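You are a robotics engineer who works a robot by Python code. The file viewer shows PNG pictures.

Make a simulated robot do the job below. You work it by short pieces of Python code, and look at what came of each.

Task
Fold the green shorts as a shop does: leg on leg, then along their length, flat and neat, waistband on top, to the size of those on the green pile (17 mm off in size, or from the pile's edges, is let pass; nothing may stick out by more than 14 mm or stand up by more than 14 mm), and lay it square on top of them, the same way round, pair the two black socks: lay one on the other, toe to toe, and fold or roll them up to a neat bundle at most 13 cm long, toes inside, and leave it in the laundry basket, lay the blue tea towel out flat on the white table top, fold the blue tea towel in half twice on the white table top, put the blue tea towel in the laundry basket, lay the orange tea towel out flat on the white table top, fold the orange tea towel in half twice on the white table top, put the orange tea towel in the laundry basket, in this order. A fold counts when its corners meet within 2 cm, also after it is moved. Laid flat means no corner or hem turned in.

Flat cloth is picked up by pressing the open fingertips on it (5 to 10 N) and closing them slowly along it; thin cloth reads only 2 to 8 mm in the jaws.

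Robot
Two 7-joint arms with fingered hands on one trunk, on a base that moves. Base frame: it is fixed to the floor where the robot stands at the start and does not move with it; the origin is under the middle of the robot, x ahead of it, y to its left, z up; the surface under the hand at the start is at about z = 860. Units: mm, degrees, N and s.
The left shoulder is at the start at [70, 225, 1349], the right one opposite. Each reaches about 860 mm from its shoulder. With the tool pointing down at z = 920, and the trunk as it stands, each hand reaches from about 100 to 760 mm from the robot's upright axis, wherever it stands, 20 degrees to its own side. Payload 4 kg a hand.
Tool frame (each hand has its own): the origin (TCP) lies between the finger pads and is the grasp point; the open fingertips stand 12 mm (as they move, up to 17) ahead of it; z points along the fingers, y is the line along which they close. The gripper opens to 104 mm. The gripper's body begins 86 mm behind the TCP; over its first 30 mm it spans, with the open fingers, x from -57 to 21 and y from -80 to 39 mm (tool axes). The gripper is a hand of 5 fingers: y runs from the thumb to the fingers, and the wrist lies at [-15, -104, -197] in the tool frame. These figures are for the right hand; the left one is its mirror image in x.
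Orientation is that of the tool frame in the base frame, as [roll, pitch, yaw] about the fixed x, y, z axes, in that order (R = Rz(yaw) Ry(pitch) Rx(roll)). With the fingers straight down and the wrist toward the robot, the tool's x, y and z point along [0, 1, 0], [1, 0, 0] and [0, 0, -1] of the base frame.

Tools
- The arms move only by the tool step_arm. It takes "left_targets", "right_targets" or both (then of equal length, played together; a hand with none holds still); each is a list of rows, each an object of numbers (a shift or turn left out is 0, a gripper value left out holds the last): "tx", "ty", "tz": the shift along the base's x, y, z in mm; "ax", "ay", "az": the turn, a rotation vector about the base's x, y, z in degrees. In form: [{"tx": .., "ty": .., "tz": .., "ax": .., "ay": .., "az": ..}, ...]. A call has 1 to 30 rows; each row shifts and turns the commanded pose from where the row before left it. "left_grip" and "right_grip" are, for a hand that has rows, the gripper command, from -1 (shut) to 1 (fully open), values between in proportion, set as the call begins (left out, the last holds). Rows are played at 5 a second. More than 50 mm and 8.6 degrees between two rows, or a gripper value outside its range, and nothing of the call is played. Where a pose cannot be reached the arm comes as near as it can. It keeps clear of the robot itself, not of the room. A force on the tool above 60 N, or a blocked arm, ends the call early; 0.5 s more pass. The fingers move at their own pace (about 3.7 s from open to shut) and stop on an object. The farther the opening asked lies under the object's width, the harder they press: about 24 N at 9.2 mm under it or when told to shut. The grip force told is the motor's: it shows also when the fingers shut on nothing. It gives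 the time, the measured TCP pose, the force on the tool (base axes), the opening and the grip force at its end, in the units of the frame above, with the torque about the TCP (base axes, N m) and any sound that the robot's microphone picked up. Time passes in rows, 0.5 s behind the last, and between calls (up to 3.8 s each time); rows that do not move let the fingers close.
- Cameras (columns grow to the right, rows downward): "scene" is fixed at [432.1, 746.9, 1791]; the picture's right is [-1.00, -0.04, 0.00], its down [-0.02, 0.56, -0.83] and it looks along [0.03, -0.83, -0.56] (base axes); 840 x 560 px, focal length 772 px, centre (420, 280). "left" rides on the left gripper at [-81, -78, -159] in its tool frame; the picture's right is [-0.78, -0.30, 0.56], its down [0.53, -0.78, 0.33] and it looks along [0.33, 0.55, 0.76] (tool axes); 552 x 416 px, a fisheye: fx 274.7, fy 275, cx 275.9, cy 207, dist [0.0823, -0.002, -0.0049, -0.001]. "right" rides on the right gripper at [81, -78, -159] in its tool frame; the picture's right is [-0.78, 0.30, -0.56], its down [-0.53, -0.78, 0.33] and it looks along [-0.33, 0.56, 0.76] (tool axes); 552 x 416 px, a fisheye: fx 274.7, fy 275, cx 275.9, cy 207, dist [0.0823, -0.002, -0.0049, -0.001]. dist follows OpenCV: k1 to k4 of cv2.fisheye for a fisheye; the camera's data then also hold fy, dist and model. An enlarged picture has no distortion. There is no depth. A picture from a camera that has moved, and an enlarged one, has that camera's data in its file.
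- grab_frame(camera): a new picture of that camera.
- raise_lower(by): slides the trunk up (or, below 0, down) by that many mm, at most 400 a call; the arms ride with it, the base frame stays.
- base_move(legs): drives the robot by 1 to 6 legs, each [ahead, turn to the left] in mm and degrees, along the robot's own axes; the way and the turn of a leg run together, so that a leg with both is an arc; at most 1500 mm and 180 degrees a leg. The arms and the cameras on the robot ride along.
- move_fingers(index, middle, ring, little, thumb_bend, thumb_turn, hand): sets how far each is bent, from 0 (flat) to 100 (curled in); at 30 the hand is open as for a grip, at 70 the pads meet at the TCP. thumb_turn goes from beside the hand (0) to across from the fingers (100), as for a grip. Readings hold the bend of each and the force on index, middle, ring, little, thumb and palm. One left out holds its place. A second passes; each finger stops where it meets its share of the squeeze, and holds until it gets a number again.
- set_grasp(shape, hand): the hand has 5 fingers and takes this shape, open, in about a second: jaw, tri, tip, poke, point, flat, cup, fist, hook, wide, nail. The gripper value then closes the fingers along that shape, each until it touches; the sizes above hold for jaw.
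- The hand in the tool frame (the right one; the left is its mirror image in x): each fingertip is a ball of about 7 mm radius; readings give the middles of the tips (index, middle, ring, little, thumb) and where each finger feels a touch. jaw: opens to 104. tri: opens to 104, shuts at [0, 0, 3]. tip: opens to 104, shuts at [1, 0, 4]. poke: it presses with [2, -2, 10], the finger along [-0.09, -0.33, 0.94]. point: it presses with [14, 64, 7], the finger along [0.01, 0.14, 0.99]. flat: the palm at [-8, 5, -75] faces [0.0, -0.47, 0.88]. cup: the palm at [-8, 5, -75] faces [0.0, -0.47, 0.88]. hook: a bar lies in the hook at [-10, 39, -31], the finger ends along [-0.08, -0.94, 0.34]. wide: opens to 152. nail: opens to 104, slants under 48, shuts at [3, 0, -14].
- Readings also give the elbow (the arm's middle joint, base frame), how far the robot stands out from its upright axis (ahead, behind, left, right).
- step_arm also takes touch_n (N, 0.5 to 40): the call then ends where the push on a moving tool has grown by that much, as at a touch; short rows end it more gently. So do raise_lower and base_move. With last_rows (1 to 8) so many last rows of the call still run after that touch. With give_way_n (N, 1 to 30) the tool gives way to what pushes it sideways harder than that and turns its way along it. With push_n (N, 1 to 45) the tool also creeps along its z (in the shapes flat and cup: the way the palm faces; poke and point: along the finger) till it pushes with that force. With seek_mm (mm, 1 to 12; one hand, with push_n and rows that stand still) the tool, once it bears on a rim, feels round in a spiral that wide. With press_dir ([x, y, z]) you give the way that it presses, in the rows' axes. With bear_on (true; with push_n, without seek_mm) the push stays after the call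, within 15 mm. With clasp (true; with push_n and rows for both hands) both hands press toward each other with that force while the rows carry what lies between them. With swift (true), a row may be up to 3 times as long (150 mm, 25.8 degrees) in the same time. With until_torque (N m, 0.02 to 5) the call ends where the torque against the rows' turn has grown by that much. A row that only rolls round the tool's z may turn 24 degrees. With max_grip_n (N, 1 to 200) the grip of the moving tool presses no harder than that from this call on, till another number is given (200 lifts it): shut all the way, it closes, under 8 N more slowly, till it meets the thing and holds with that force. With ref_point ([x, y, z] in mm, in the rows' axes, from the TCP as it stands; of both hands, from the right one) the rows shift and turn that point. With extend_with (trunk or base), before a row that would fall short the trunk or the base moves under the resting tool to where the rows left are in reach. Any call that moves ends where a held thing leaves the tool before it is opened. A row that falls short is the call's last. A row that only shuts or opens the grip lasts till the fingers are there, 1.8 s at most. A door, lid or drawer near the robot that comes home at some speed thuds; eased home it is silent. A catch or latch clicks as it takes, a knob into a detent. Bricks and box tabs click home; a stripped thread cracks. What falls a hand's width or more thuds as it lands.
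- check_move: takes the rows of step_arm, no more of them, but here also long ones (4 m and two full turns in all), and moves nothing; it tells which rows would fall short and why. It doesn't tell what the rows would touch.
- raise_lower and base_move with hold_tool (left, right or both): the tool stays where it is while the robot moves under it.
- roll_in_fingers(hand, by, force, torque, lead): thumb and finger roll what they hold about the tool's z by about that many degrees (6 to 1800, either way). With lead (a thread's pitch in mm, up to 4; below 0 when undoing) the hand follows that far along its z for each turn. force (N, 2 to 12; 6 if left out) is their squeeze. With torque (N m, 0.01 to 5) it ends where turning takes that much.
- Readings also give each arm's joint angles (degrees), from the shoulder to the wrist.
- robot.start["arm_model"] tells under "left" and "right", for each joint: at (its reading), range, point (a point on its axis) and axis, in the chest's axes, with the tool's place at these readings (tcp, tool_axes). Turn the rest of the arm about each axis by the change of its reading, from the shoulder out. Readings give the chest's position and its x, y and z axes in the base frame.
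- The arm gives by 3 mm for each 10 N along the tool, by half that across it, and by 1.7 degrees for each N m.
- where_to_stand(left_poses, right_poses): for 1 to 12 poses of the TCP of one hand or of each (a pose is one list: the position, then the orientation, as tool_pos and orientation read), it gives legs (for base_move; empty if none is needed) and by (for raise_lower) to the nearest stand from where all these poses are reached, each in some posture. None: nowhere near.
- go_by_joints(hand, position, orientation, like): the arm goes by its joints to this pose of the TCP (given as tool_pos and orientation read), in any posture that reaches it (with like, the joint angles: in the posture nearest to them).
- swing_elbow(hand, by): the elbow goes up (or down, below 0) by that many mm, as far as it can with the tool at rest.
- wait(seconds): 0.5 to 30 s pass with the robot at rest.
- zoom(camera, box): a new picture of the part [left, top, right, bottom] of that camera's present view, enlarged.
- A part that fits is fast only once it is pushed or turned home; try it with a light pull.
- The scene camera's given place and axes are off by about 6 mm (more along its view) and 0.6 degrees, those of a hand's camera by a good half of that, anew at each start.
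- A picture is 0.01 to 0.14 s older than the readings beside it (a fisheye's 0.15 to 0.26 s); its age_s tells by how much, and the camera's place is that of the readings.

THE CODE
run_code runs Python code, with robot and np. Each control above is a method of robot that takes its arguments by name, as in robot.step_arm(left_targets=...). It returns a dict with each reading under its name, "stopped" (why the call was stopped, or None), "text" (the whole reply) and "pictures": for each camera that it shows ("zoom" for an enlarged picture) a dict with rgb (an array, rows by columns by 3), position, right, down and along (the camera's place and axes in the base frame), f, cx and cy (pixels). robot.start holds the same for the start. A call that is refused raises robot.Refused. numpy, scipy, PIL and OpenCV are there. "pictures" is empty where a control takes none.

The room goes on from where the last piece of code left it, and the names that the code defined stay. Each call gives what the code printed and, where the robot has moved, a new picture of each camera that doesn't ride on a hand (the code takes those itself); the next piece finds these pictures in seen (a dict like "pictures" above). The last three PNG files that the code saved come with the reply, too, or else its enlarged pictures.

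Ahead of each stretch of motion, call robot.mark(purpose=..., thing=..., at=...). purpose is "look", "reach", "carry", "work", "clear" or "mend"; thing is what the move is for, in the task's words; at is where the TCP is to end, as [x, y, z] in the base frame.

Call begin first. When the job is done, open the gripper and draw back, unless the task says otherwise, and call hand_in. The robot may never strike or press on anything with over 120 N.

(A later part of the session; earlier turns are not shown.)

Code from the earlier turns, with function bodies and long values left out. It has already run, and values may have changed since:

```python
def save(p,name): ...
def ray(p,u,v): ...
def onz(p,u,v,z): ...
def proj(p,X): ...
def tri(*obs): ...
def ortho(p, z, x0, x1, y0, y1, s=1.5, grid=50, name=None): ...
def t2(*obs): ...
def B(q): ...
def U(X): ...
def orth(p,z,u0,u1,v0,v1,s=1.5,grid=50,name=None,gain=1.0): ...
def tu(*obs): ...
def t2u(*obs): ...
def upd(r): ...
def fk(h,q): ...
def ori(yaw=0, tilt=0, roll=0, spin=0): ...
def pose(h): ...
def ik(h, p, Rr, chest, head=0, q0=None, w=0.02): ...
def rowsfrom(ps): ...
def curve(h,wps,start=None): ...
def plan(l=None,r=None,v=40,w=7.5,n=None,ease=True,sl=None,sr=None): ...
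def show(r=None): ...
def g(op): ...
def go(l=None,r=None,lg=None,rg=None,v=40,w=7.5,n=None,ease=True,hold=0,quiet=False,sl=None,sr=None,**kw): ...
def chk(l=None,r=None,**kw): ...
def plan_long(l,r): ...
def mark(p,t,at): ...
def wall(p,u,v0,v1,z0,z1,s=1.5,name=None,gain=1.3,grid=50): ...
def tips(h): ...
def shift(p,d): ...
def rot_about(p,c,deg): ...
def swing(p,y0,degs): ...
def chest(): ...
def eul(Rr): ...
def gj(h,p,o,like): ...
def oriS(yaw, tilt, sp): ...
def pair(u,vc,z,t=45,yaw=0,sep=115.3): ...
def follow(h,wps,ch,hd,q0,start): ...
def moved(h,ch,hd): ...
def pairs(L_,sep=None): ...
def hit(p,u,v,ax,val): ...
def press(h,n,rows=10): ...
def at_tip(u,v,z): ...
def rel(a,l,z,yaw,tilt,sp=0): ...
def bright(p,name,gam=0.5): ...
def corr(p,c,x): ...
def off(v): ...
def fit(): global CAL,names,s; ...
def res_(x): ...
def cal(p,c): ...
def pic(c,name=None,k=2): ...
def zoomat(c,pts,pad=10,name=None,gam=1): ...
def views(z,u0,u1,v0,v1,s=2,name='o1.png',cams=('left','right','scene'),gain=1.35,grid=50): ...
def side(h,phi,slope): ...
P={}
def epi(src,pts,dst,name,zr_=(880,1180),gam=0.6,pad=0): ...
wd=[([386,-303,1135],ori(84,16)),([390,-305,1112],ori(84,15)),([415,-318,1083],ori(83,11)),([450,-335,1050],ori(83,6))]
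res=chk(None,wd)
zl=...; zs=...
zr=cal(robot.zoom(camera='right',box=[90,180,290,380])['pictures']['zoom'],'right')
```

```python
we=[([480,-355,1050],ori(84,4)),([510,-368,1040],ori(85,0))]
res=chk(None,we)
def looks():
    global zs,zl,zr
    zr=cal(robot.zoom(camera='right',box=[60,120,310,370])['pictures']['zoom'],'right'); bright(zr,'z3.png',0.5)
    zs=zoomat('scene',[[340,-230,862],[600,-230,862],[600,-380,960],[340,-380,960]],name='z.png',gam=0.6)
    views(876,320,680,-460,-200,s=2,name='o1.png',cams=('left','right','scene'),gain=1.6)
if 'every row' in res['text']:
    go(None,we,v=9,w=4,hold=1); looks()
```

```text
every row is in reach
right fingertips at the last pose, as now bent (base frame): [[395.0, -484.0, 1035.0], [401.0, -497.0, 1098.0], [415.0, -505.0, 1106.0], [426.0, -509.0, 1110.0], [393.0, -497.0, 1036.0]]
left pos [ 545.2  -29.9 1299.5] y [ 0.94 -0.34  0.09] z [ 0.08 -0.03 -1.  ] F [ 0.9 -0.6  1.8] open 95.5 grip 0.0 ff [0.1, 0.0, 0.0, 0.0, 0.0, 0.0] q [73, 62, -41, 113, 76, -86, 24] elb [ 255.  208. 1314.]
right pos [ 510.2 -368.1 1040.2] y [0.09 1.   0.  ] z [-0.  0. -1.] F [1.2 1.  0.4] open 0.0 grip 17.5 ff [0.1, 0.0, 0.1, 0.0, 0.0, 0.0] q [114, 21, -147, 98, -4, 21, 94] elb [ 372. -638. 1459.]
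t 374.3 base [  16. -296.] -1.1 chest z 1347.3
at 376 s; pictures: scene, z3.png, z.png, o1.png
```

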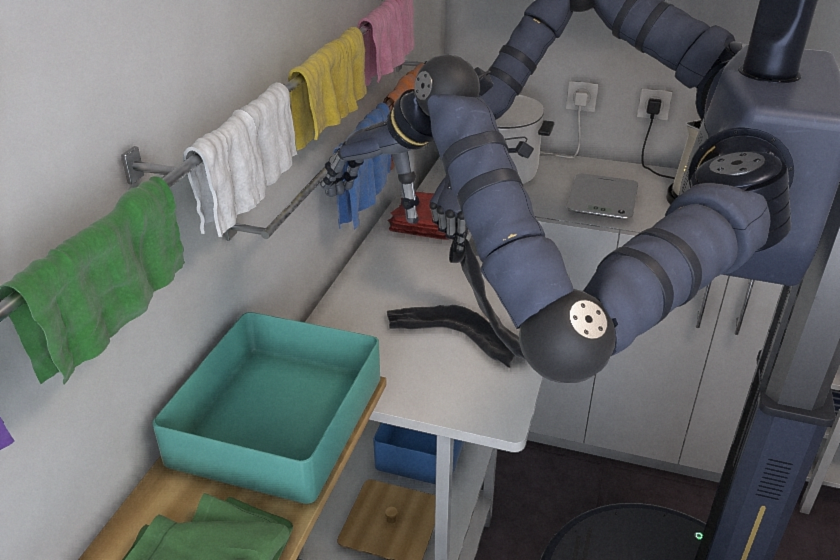

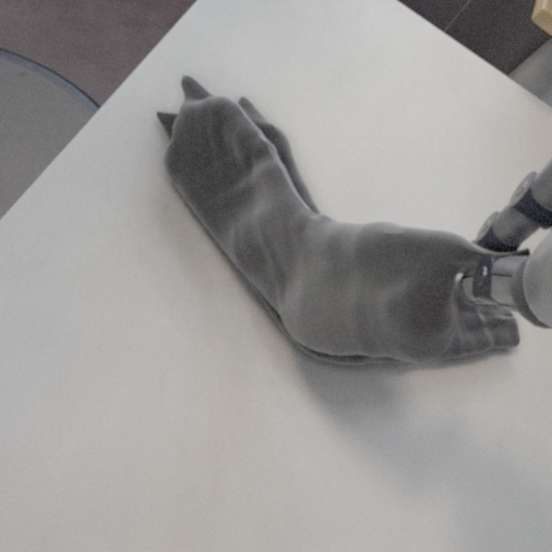

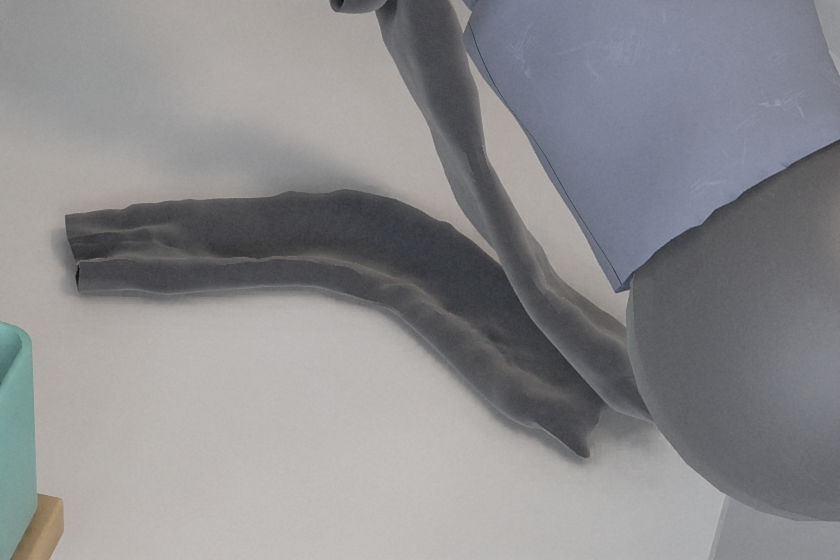

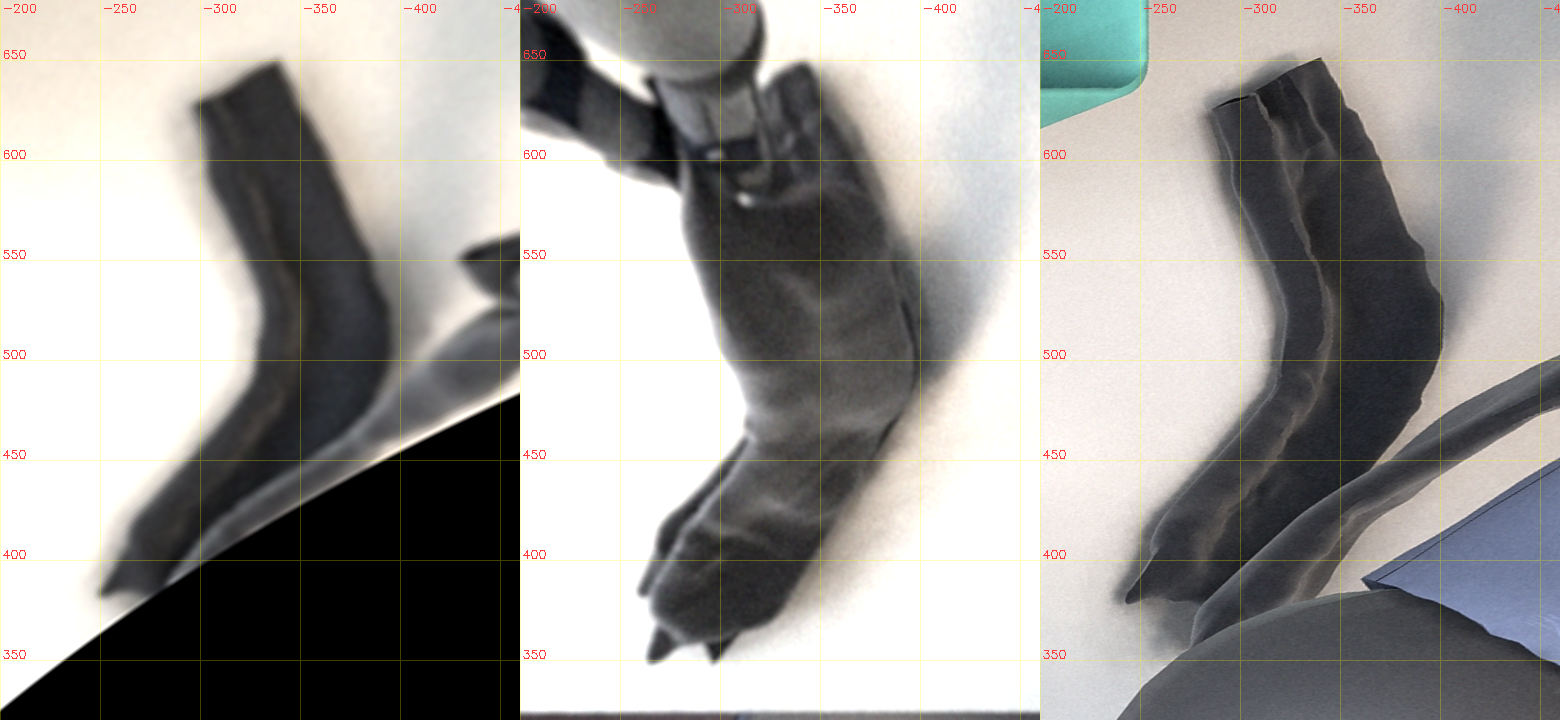

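```python
we=[([533,-352,1042],ori(85,0))]
res=chk(None,we)
if 'every row' in res['text']:
    go(None,we,v=7,w=4,hold=1); looks()
```

```text
every row is in reach
right fingertips at the last pose, as now bent (base frame): [[421.0, -475.0, 1037.0], [427.0, -487.0, 1100.0], [441.0, -494.0, 1108.0], [452.0, -499.0, 1112.0], [419.0, -487.0, 1038.0]]
left pos [ 545.   -30.2 1299.8] y [ 0.94 -0.34  0.09] z [ 0.08 -0.03 -1.  ] F [ 0.9 -0.1  1.2] open 95.5 grip 0.0 ff [0.1, 0.1, 0.0, 0.0, 0.1, 0.1] q [73, 63, -41, 113, 76, -86, 24] elb [ 255.  208. 1314.]
right pos [ 532.7 -352.3 1042. ] y [0.08 1.   0.  ] z [-0.  0. -1.] F [ 0.3  0.7 -0.5] open 0.0 grip 18.2 ff [0.1, 0.0, 0.0, 0.0, 0.1, 0.0] q [110, 19, -142, 91, -11, 24, 101] elb [ 380. -629. 1444.]
t 379.8 base [  16. -296.] -1.1 chest z 1348.5
at 381 s; pictures: scene, z3.png, z.png, o1.png
```

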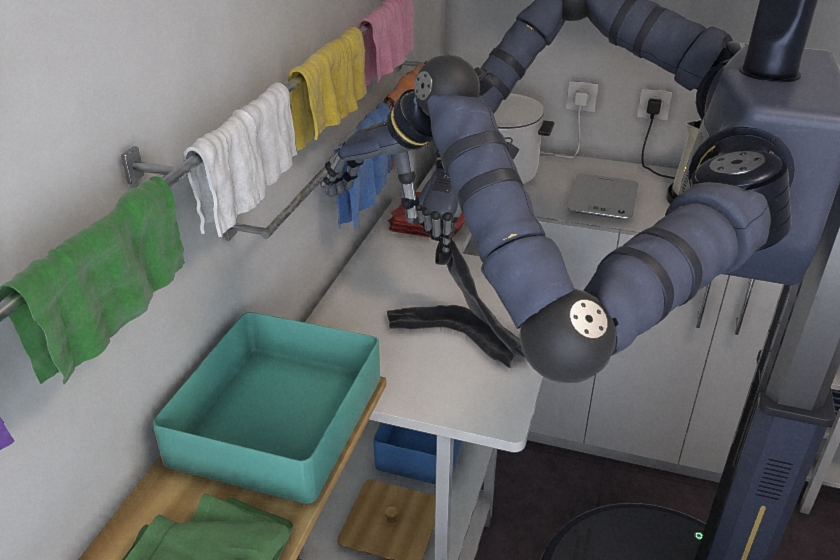

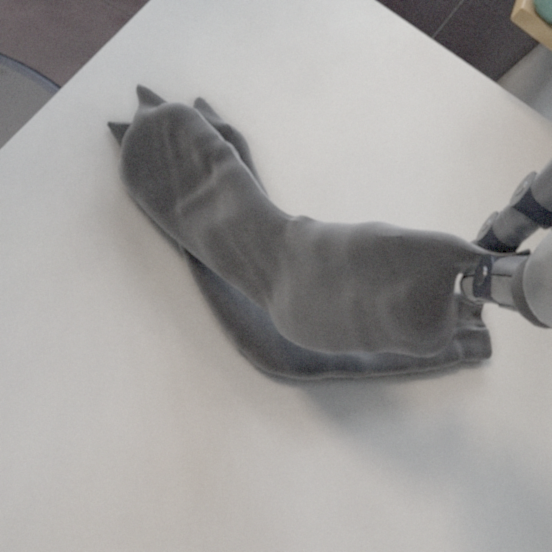

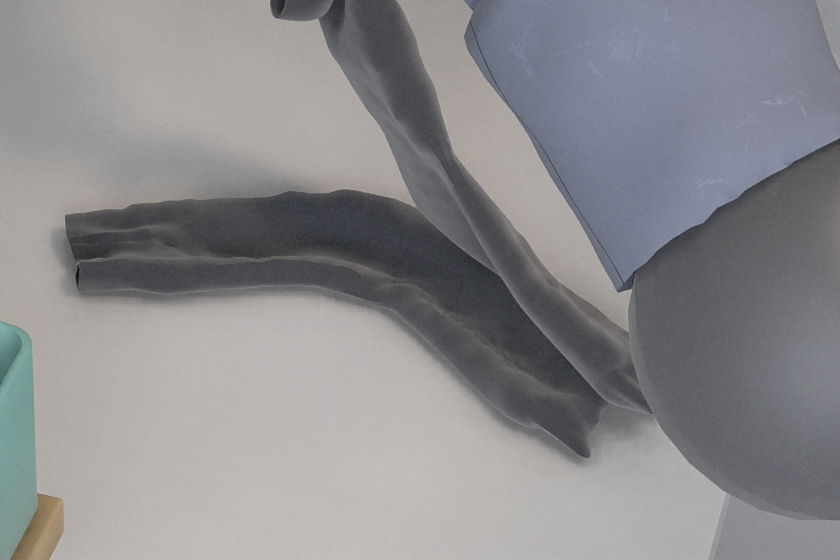

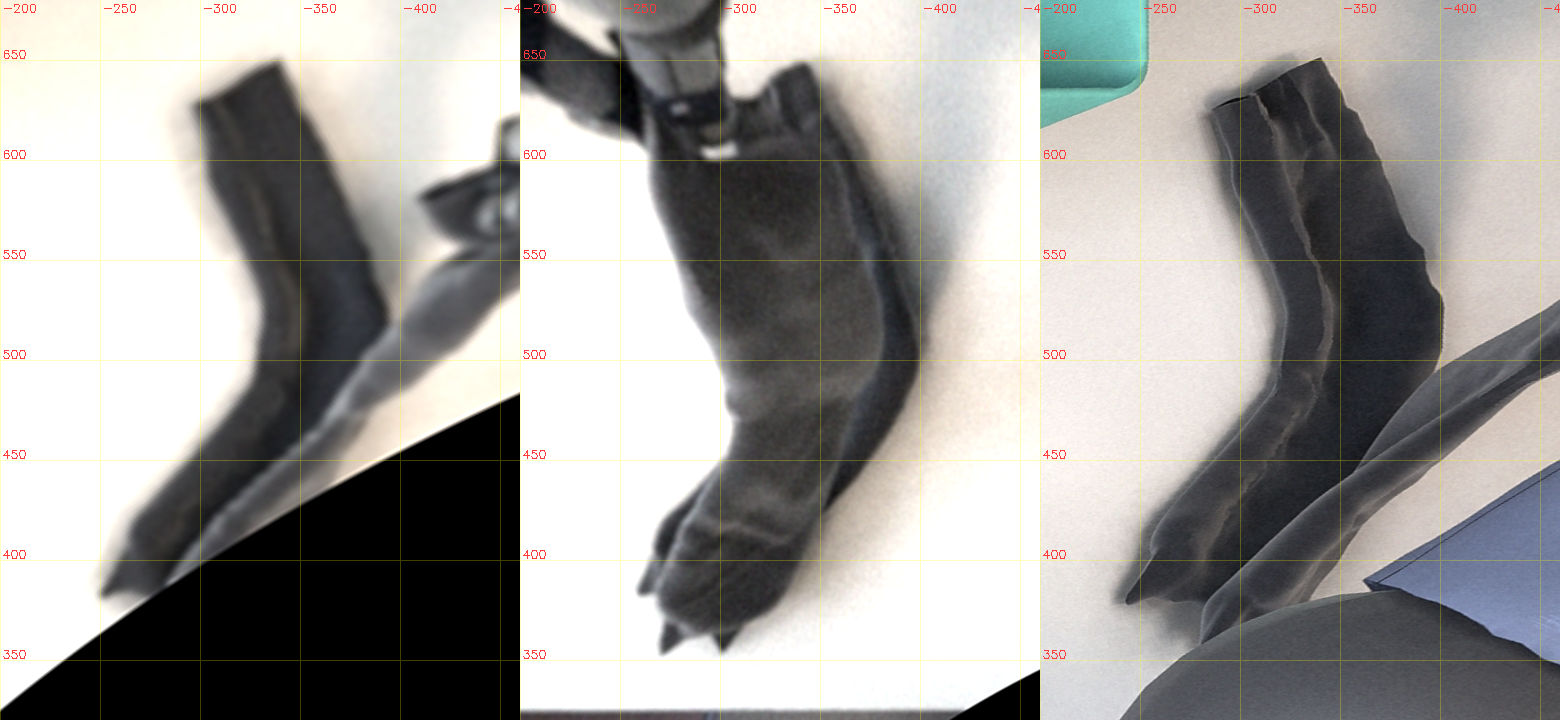

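```python
up=[([485,-335,1092],ori(85,5)),([425,-308,1134],ori(85,12)),([390,-300,1140],ori(86,16))]
dn=[([388,-301,1126],ori(86,16)),([411,-315,1117],ori(86,14)),([451,-343,1099],ori(85,10)),([496,-362,1072],ori(85,5)),([530,-370,1040],ori(85,0))]
res=chk(None,up+dn)
if 'every row' in res['text']:
    mark('mend','second black sock',[530,-370,1040])
    go(None,up,v=14,w=4,hold=5,quiet=True)
    zs=zoomat('scene',[[340,-230,862],[480,-230,862],[480,-350,980],[340,-350,980]],name='z.png',gam=0.6)
    zl=cal(robot.zoom(camera='left',box=[490,190,552,300])['pictures']['zoom'],'left'); bright(zl,'z2.png',0.7)
    zr=cal(robot.zoom(camera='right',box=[90,200,290,416])['pictures']['zoom'],'right'); bright(zr,'z3.png',0.55)
    show()
```

```text
every row is in reach
right fingertips at the last pose, as now bent (base frame): [[413.0, -491.0, 1035.0], [419.0, -503.0, 1098.0], [434.0, -511.0, 1106.0], [445.0, -516.0, 1110.0], [412.0, -503.0, 1036.0]]
left pos [ 545.1  -29.9 1299.7] y [ 0.94 -0.34  0.09] z [ 0.08 -0.03 -1.  ] F [ 1.1 -0.1  1.1] open 95.5 grip 0.0 ff [0.0, 0.0, 0.0, 0.0, 0.0, 0.0] q [73, 63, -41, 113, 76, -86, 24] elb [ 255.  208. 1314.]
right pos [ 390.8 -300.1 1140.3] y [0.07 0.96 0.28] z [ 0.02  0.28 -0.96] F [ 1.   1.6 -0.8] open 0.0 grip 18.1 ff [0.1, 0.0, 0.1, 0.0, 0.1, 0.0] q [121, 34, -135, 127, -8, 5, 101] elb [ 329. -701. 1480.]
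t 387.8 base [  16. -296.] -1.1 chest z 1348.5
at 389 s; pictures: scene, z.png, z2.png, z3.png
```

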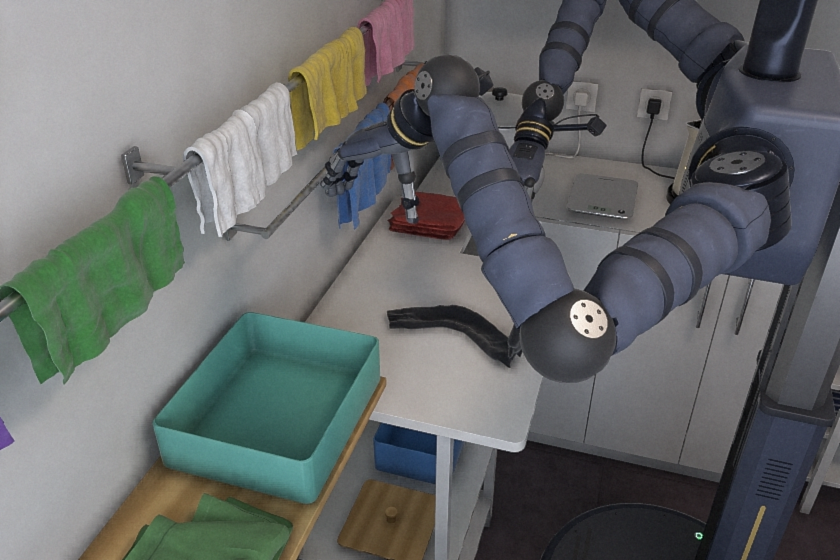

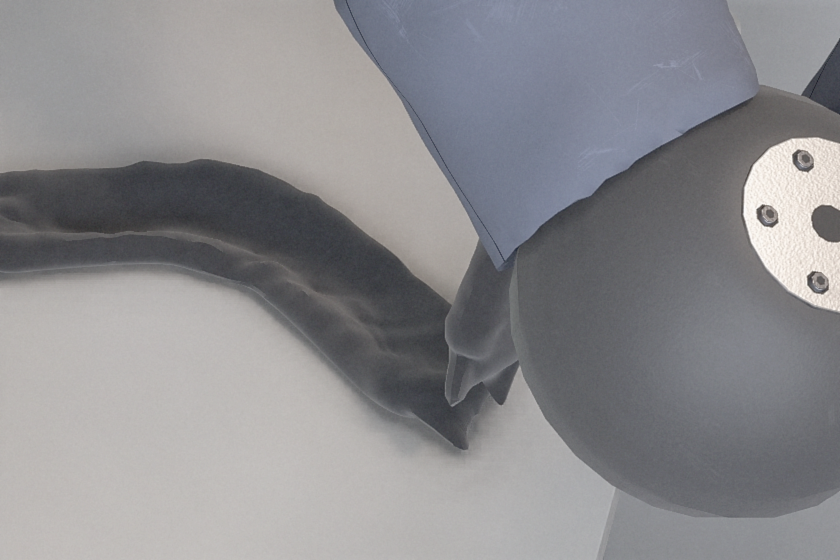

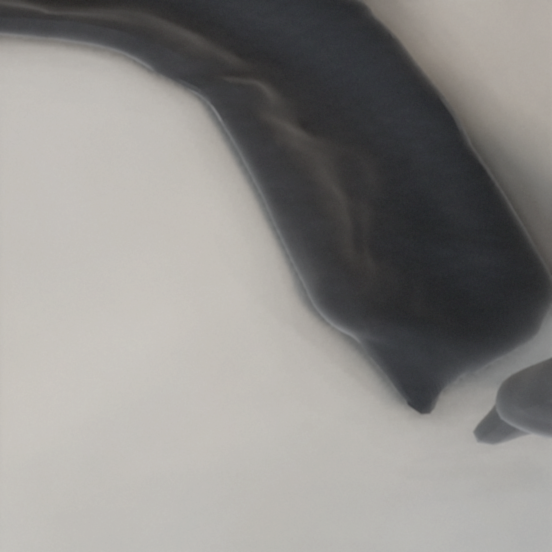

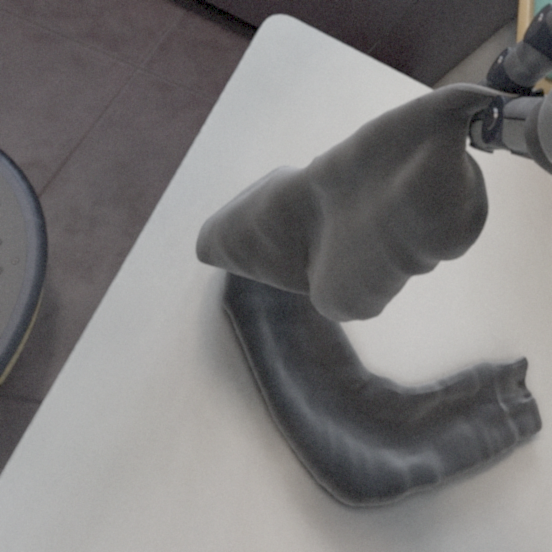

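```python
zs=zoomat('scene',[[340,-230,862],[480,-230,862],[480,-350,980],[340,-350,980]],name='z.png',gam=0.6)
zl=cal(robot.zoom(camera='left',box=[490,190,552,300])['pictures']['zoom'],'left'); bright(zl,'z2.png',0.7)
```

```text
at 393 s; pictures: z.png, z2.png
```

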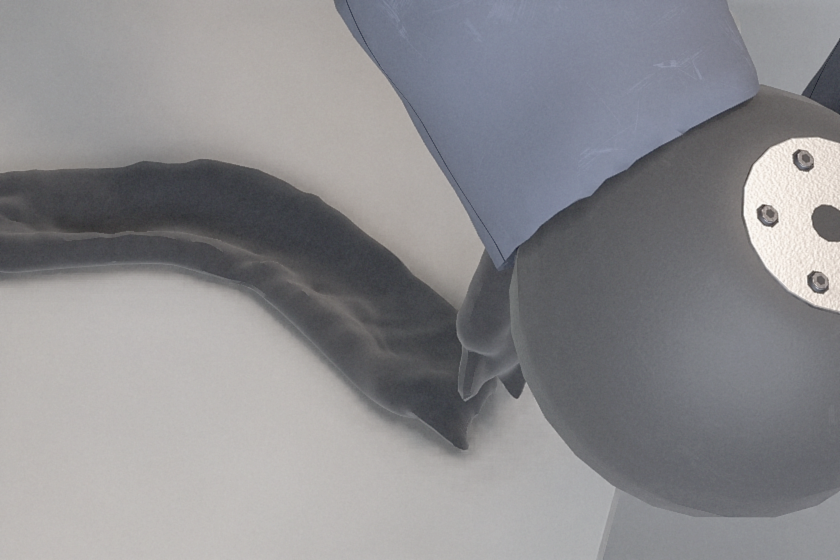

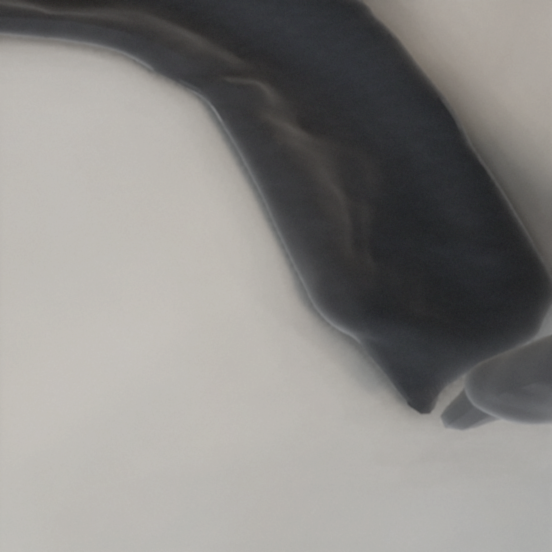

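```python
print('A',tu((zs,460,402),(zl,460,432)))
dn=[([392,-302,1123],ori(86,16)),([414,-316,1113],ori(86,14)),([453,-344,1096],ori(85,10)),([497,-364,1069],ori(85,5)),([531,-372,1036],ori(85,0))]
res=chk(None,dn)
if 'every row' in res['text']:
    mark('carry','second black sock',[625,-335,900])
    go(None,dn,v=10,w=4,hold=1); looks()
```

```text
A (array([ 378.1, -239.5,  903.6]), [3.8, 3.8])
every row is in reach
right fingertips at the last pose, as now bent (base frame): [[413.0, -494.0, 1031.0], [419.0, -505.0, 1094.0], [434.0, -512.0, 1102.0], [445.0, -517.0, 1106.0], [412.0, -505.0, 1032.0]]
left pos [ 545.1  -30.3 1299.6] y [ 0.94 -0.34  0.09] z [ 0.08 -0.03 -1.  ] F [0.4 0.4 0.8] open 95.5 grip 0.0 ff [0.0, 0.0, 0.1, 0.0, 0.1, 0.0] q [73, 63, -41, 113, 76, -86, 24] elb [ 255.  208. 1315.]
right pos [ 530.6 -372.1 1035.6] y [0.08 1.   0.  ] z [ 0.  0. -1.] F [-0.   0.8  0.3] open 0.0 grip 17.9 ff [0.1, 0.1, 0.0, 0.0, 0.1, 0.0] q [109, 23, -141, 92, -16, 25, 102] elb [ 375. -650. 1434.]
t 400.2 base [  16. -296.] -1.1 chest z 1348.6
at 402 s; pictures: scene, z3.png, z.png, o1.png
```

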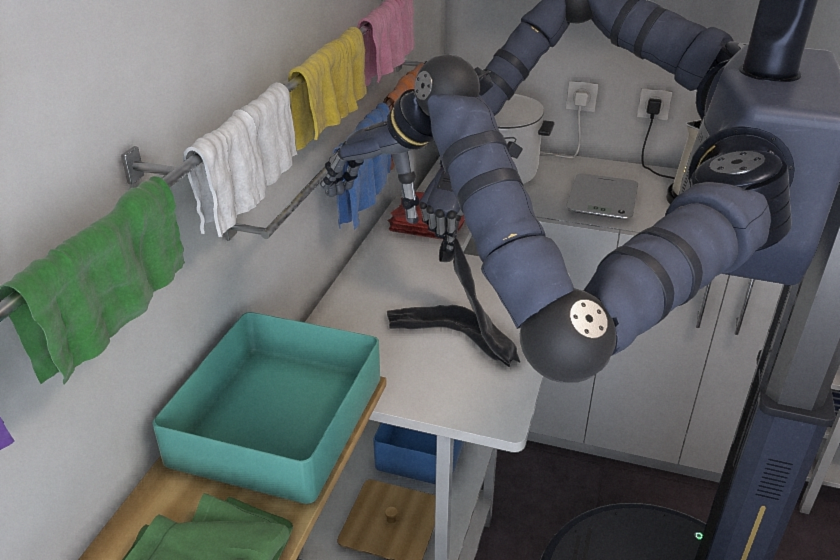

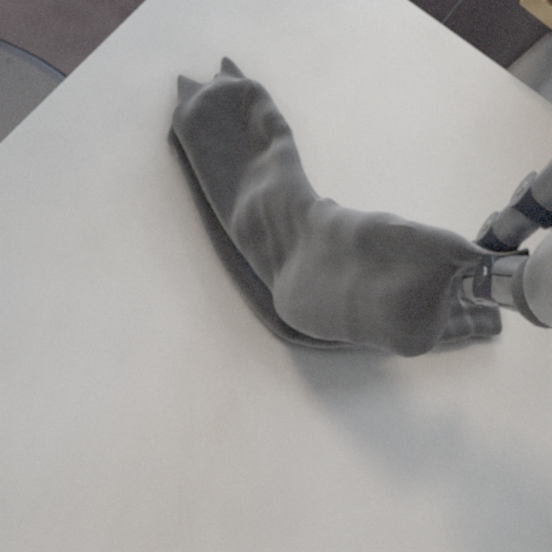

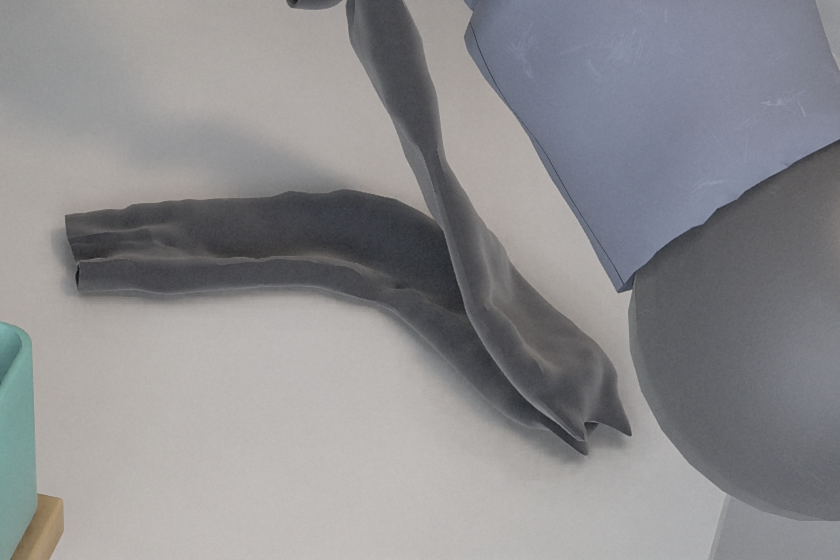

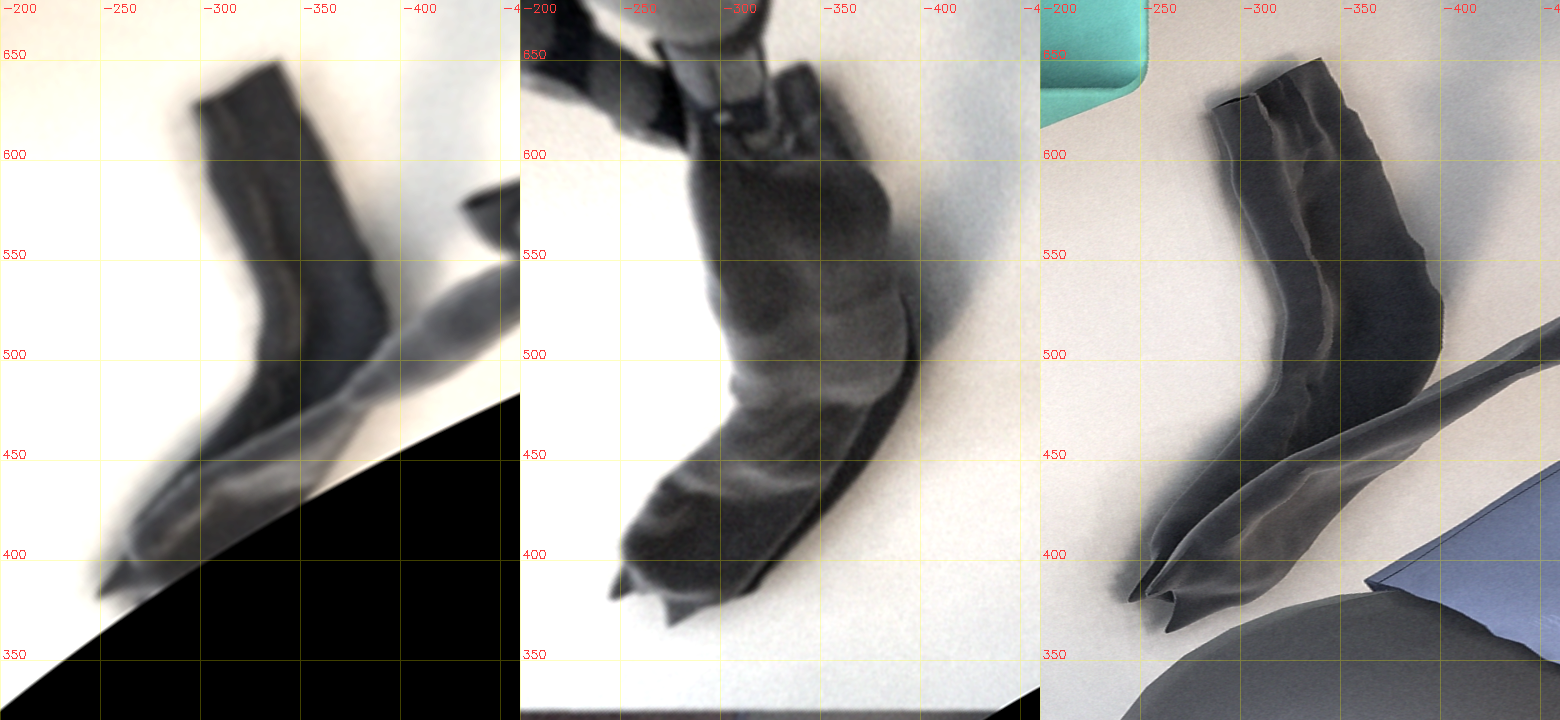

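```python
dn=[([562,-386,985],ori(86,-8)),([588,-378,938],ori(87,-17))]
res=chk(None,dn)
def looks():
    global zs,zl,zr
    pic('right','right_now.png')
    zs=zoomat('scene',[[340,-230,862],[660,-230,862],[660,-380,930],[340,-380,930]],name='z.png',gam=0.6)
    views(880,320,680,-460,-200,s=2,name='o1.png',cams=('left','right','scene'),gain=1.6)
if 'every row' in res['text']:
    go(None,dn,v=11,w=4,hold=1); looks()
```

```text
every row is in reach
right fingertips at the last pose, as now bent (base frame): [[466.0, -516.0, 932.0], [479.0, -509.0, 994.0], [494.0, -514.0, 1002.0], [506.0, -517.0, 1007.0], [466.0, -527.0, 936.0]]
left pos [ 545.1  -30.3 1299.7] y [ 0.94 -0.34  0.09] z [ 0.08 -0.03 -1.  ] F [-0.2 -0.1  0.5] open 95.5 grip 0.0 ff [0.1, 0.0, 0.0, 0.0, 0.0, 0.0] q [73, 62, -41, 113, 76, -86, 24] elb [ 256.  208. 1313.]
right pos [ 588.  -377.7  937.7] y [ 0.05  0.95 -0.3 ] z [-0.02 -0.3  -0.96] F [-0.6  0.7 -0.2] open 0.0 grip 17.7 ff [0.1, 0.1, 0.0, 0.0, 0.0, 0.0] q [91, 11, -134, 64, -44, 39, 122] elb [ 407. -578. 1342.]
t 406.5 base [  16. -296.] -1.1 chest z 1347.6
at 408 s; pictures: scene, right_now.png, z.png, o1.png
```

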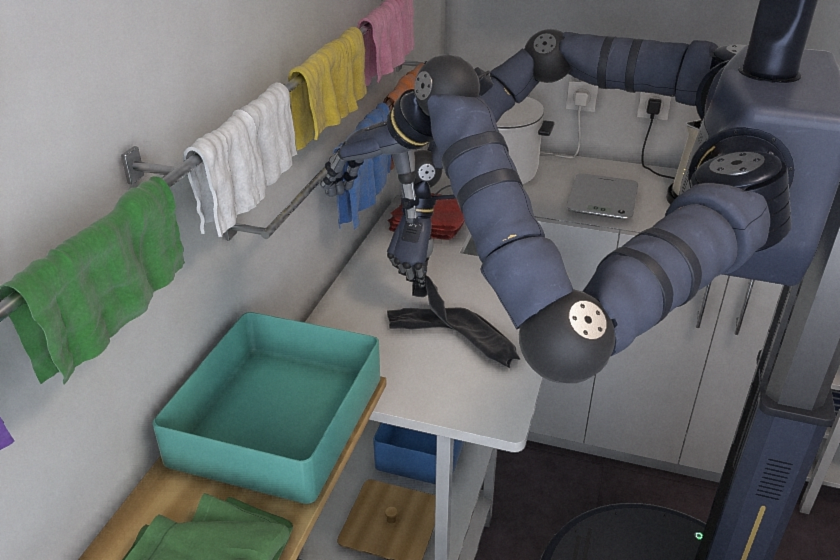

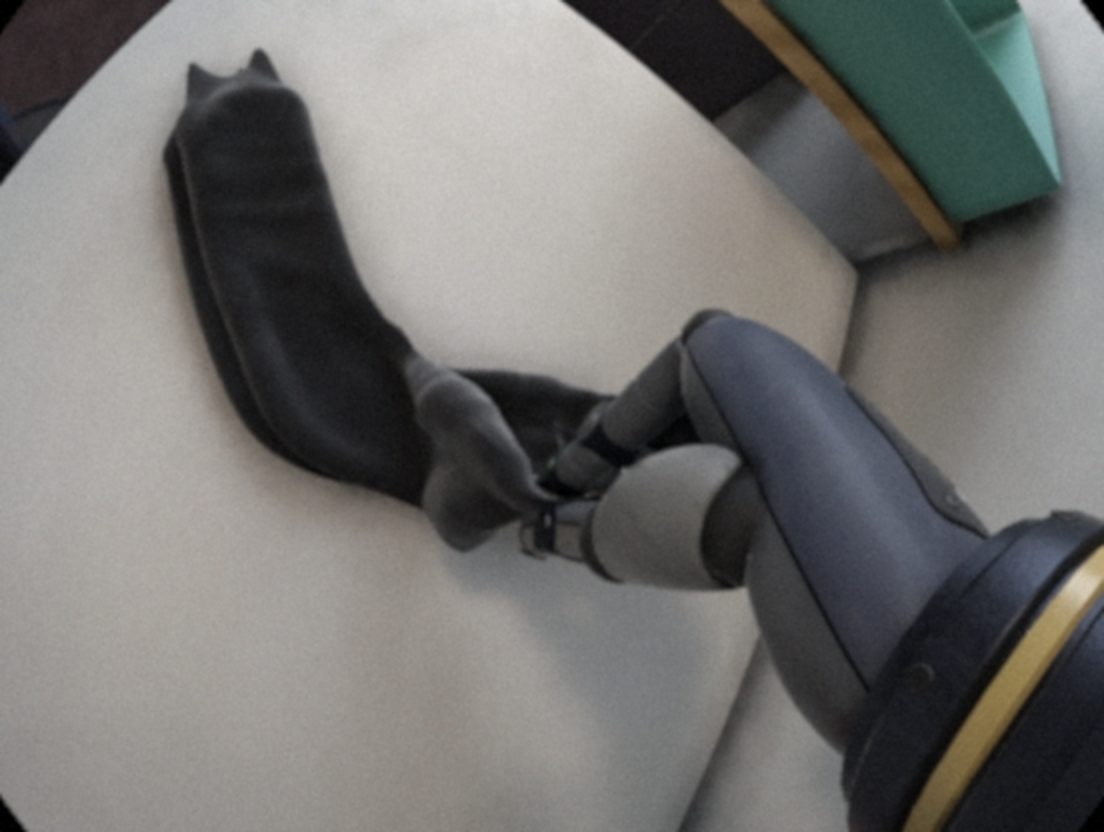

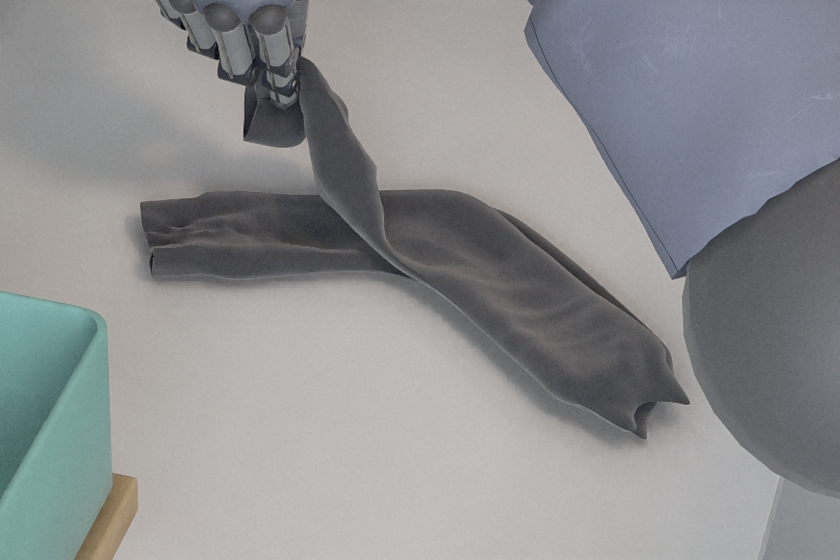

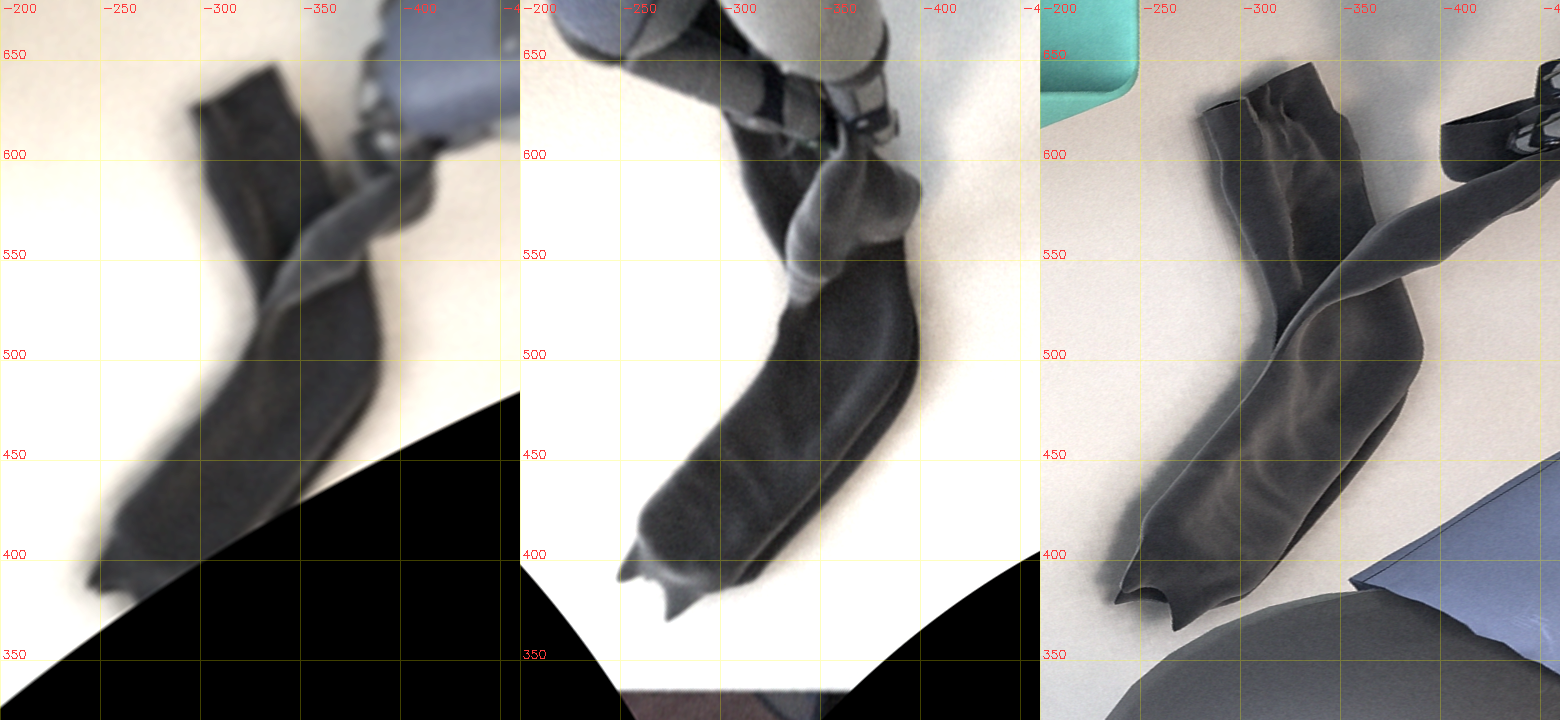

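```python
dn=[([612,-354,922],ori(92,-24)),([622,-342,905],ori(95,-28)),([620,-322,897],ori(97,-31))]
res=chk(None,dn)
if 'every row' in res['text']:
    go(None,dn,v=9,w=4,hold=1); looks()
```

```text
every row is in reach
right fingertips at the last pose, as now bent (base frame): [[510.0, -473.0, 890.0], [524.0, -449.0, 949.0], [540.0, -449.0, 956.0], [553.0, -450.0, 960.0], [513.0, -482.0, 897.0]]
left pos [ 545.1  -30.  1299.7] y [ 0.94 -0.34  0.09] z [ 0.08 -0.03 -1.  ] F [0.3 0.3 0.5] open 95.5 grip 0.1 ff [0.1, 0.0, 0.0, 0.0, 0.1, 0.1] q [72, 62, -41, 113, 76, -86, 24] elb [ 255.  208. 1313.]
right pos [ 619.5 -321.7  897.3] y [-0.11  0.85 -0.51] z [ 0.06 -0.51 -0.86] F [ 0.4 -0.4 -1.4] open 0.0 grip 18.1 ff [0.0, 0.1, 0.0, 0.0, 0.0, 0.0] q [73, -11, -119, 23, -66, 62, 114] elb [ 386. -450. 1247.]
t 413.1 base [  16. -296.] -1.1 chest z 1348.3
at 415 s; pictures: scene, right_now.png, z.png, o1.png
```

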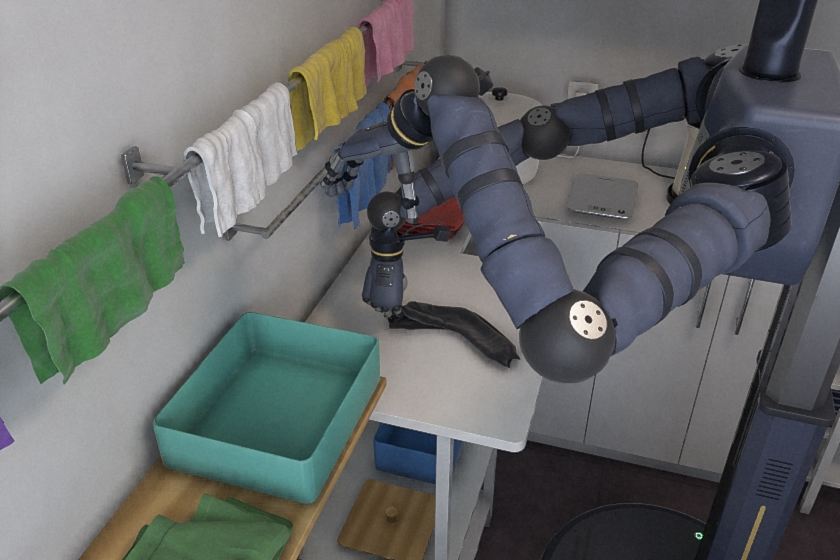

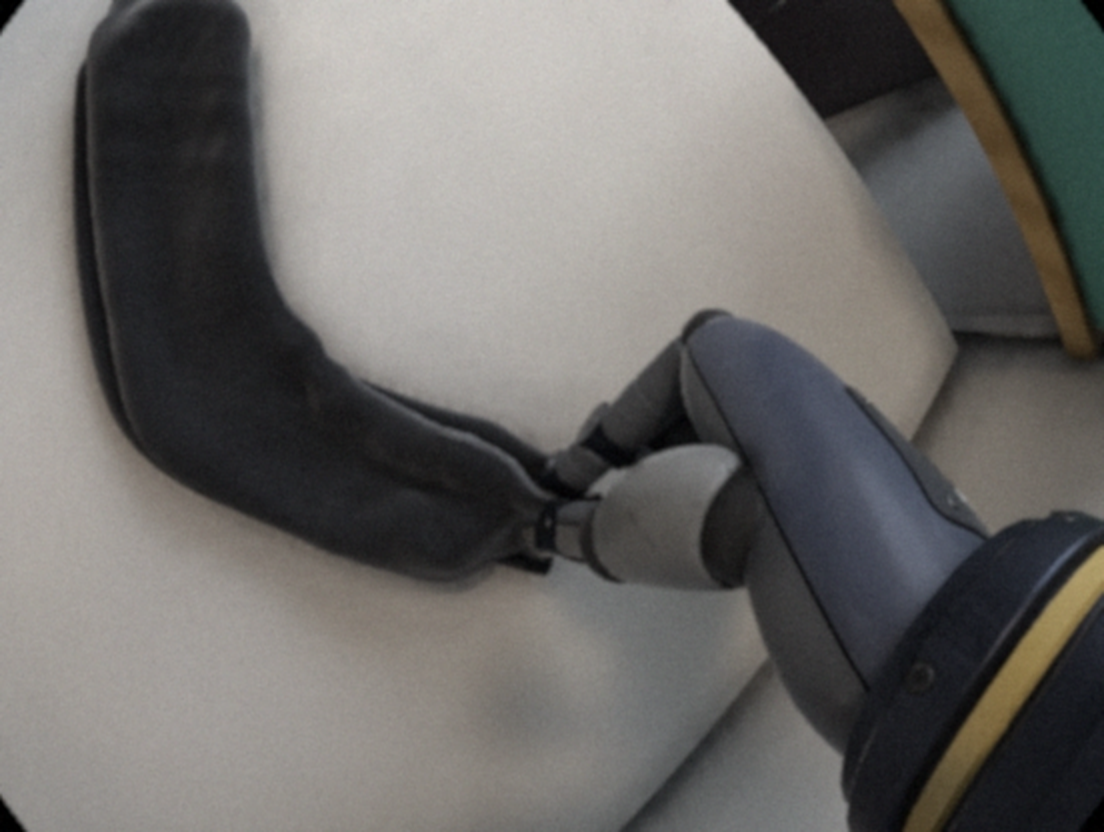

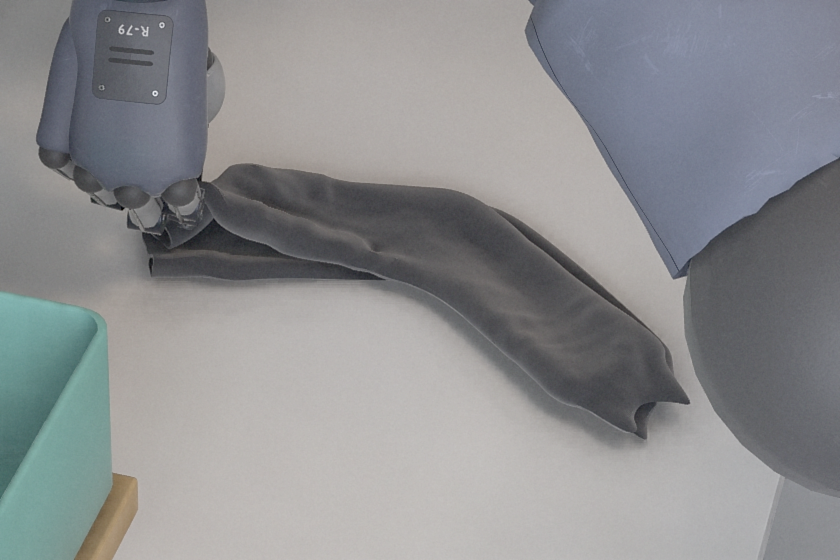

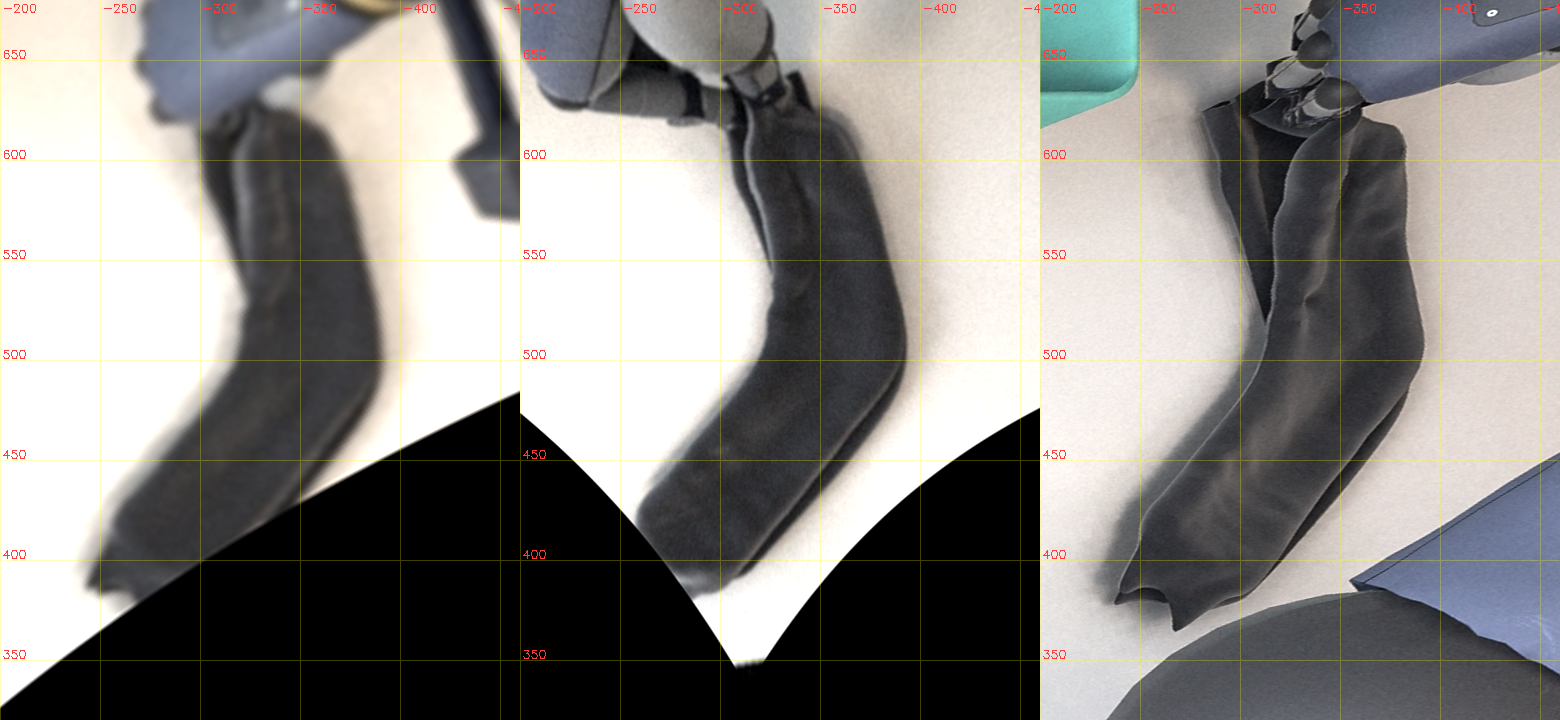

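```python
w1=[([623,-316,915],ori(97,-30))]
w2=[([626,-302,922],ori(95,-24)),([615,-292,955],ori(82,-10)),([590,-290,1000],ori(65,8))]
res=chk(None,w1+w2)
if 'every row' in res['text']:
    go(None,w1,v=9,w=4,quiet=True)
    mark('clear','second black sock',[590,-290,1000])
    go(None,w2[:1],rg=g(44),v=4,w=3,hold=2,quiet=True)
    go(None,w2[1:],v=22,w=7); looks()
```

```text
every row is in reach
right fingertips at the last pose, as now bent (base frame): [[494.0, -431.0, 996.0], [492.0, -451.0, 1058.0], [502.0, -463.0, 1065.0], [510.0, -472.0, 1069.0], [491.0, -443.0, 996.0]]
left pos [ 545.   -30.  1299.7] y [ 0.94 -0.34  0.09] z [ 0.08 -0.03 -1.  ] F [ 0.3 -1.  -0.1] open 95.5 grip 0.0 ff [0.1, 0.0, 0.1, 0.1, 0.0, 0.0] q [72, 62, -41, 113, 76, -86, 24] elb [ 255.  208. 1313.]
right pos [ 590.2 -289.6  999.9] y [0.42 0.9  0.14] z [ 0.06  0.13 -0.99] F [0.6 1.8 0.6] open 45.1 grip 0.0 ff [0.0, 0.0, 0.0, 0.1, 0.0, 0.0] q [74, 26, -96, 82, -93, 31, 166] elb [ 372. -657. 1261.]
t 422.1 base [  16. -296.] -1.1 chest z 1348.1
at 424 s; pictures: scene, right_now.png, z.png, o1.png
```

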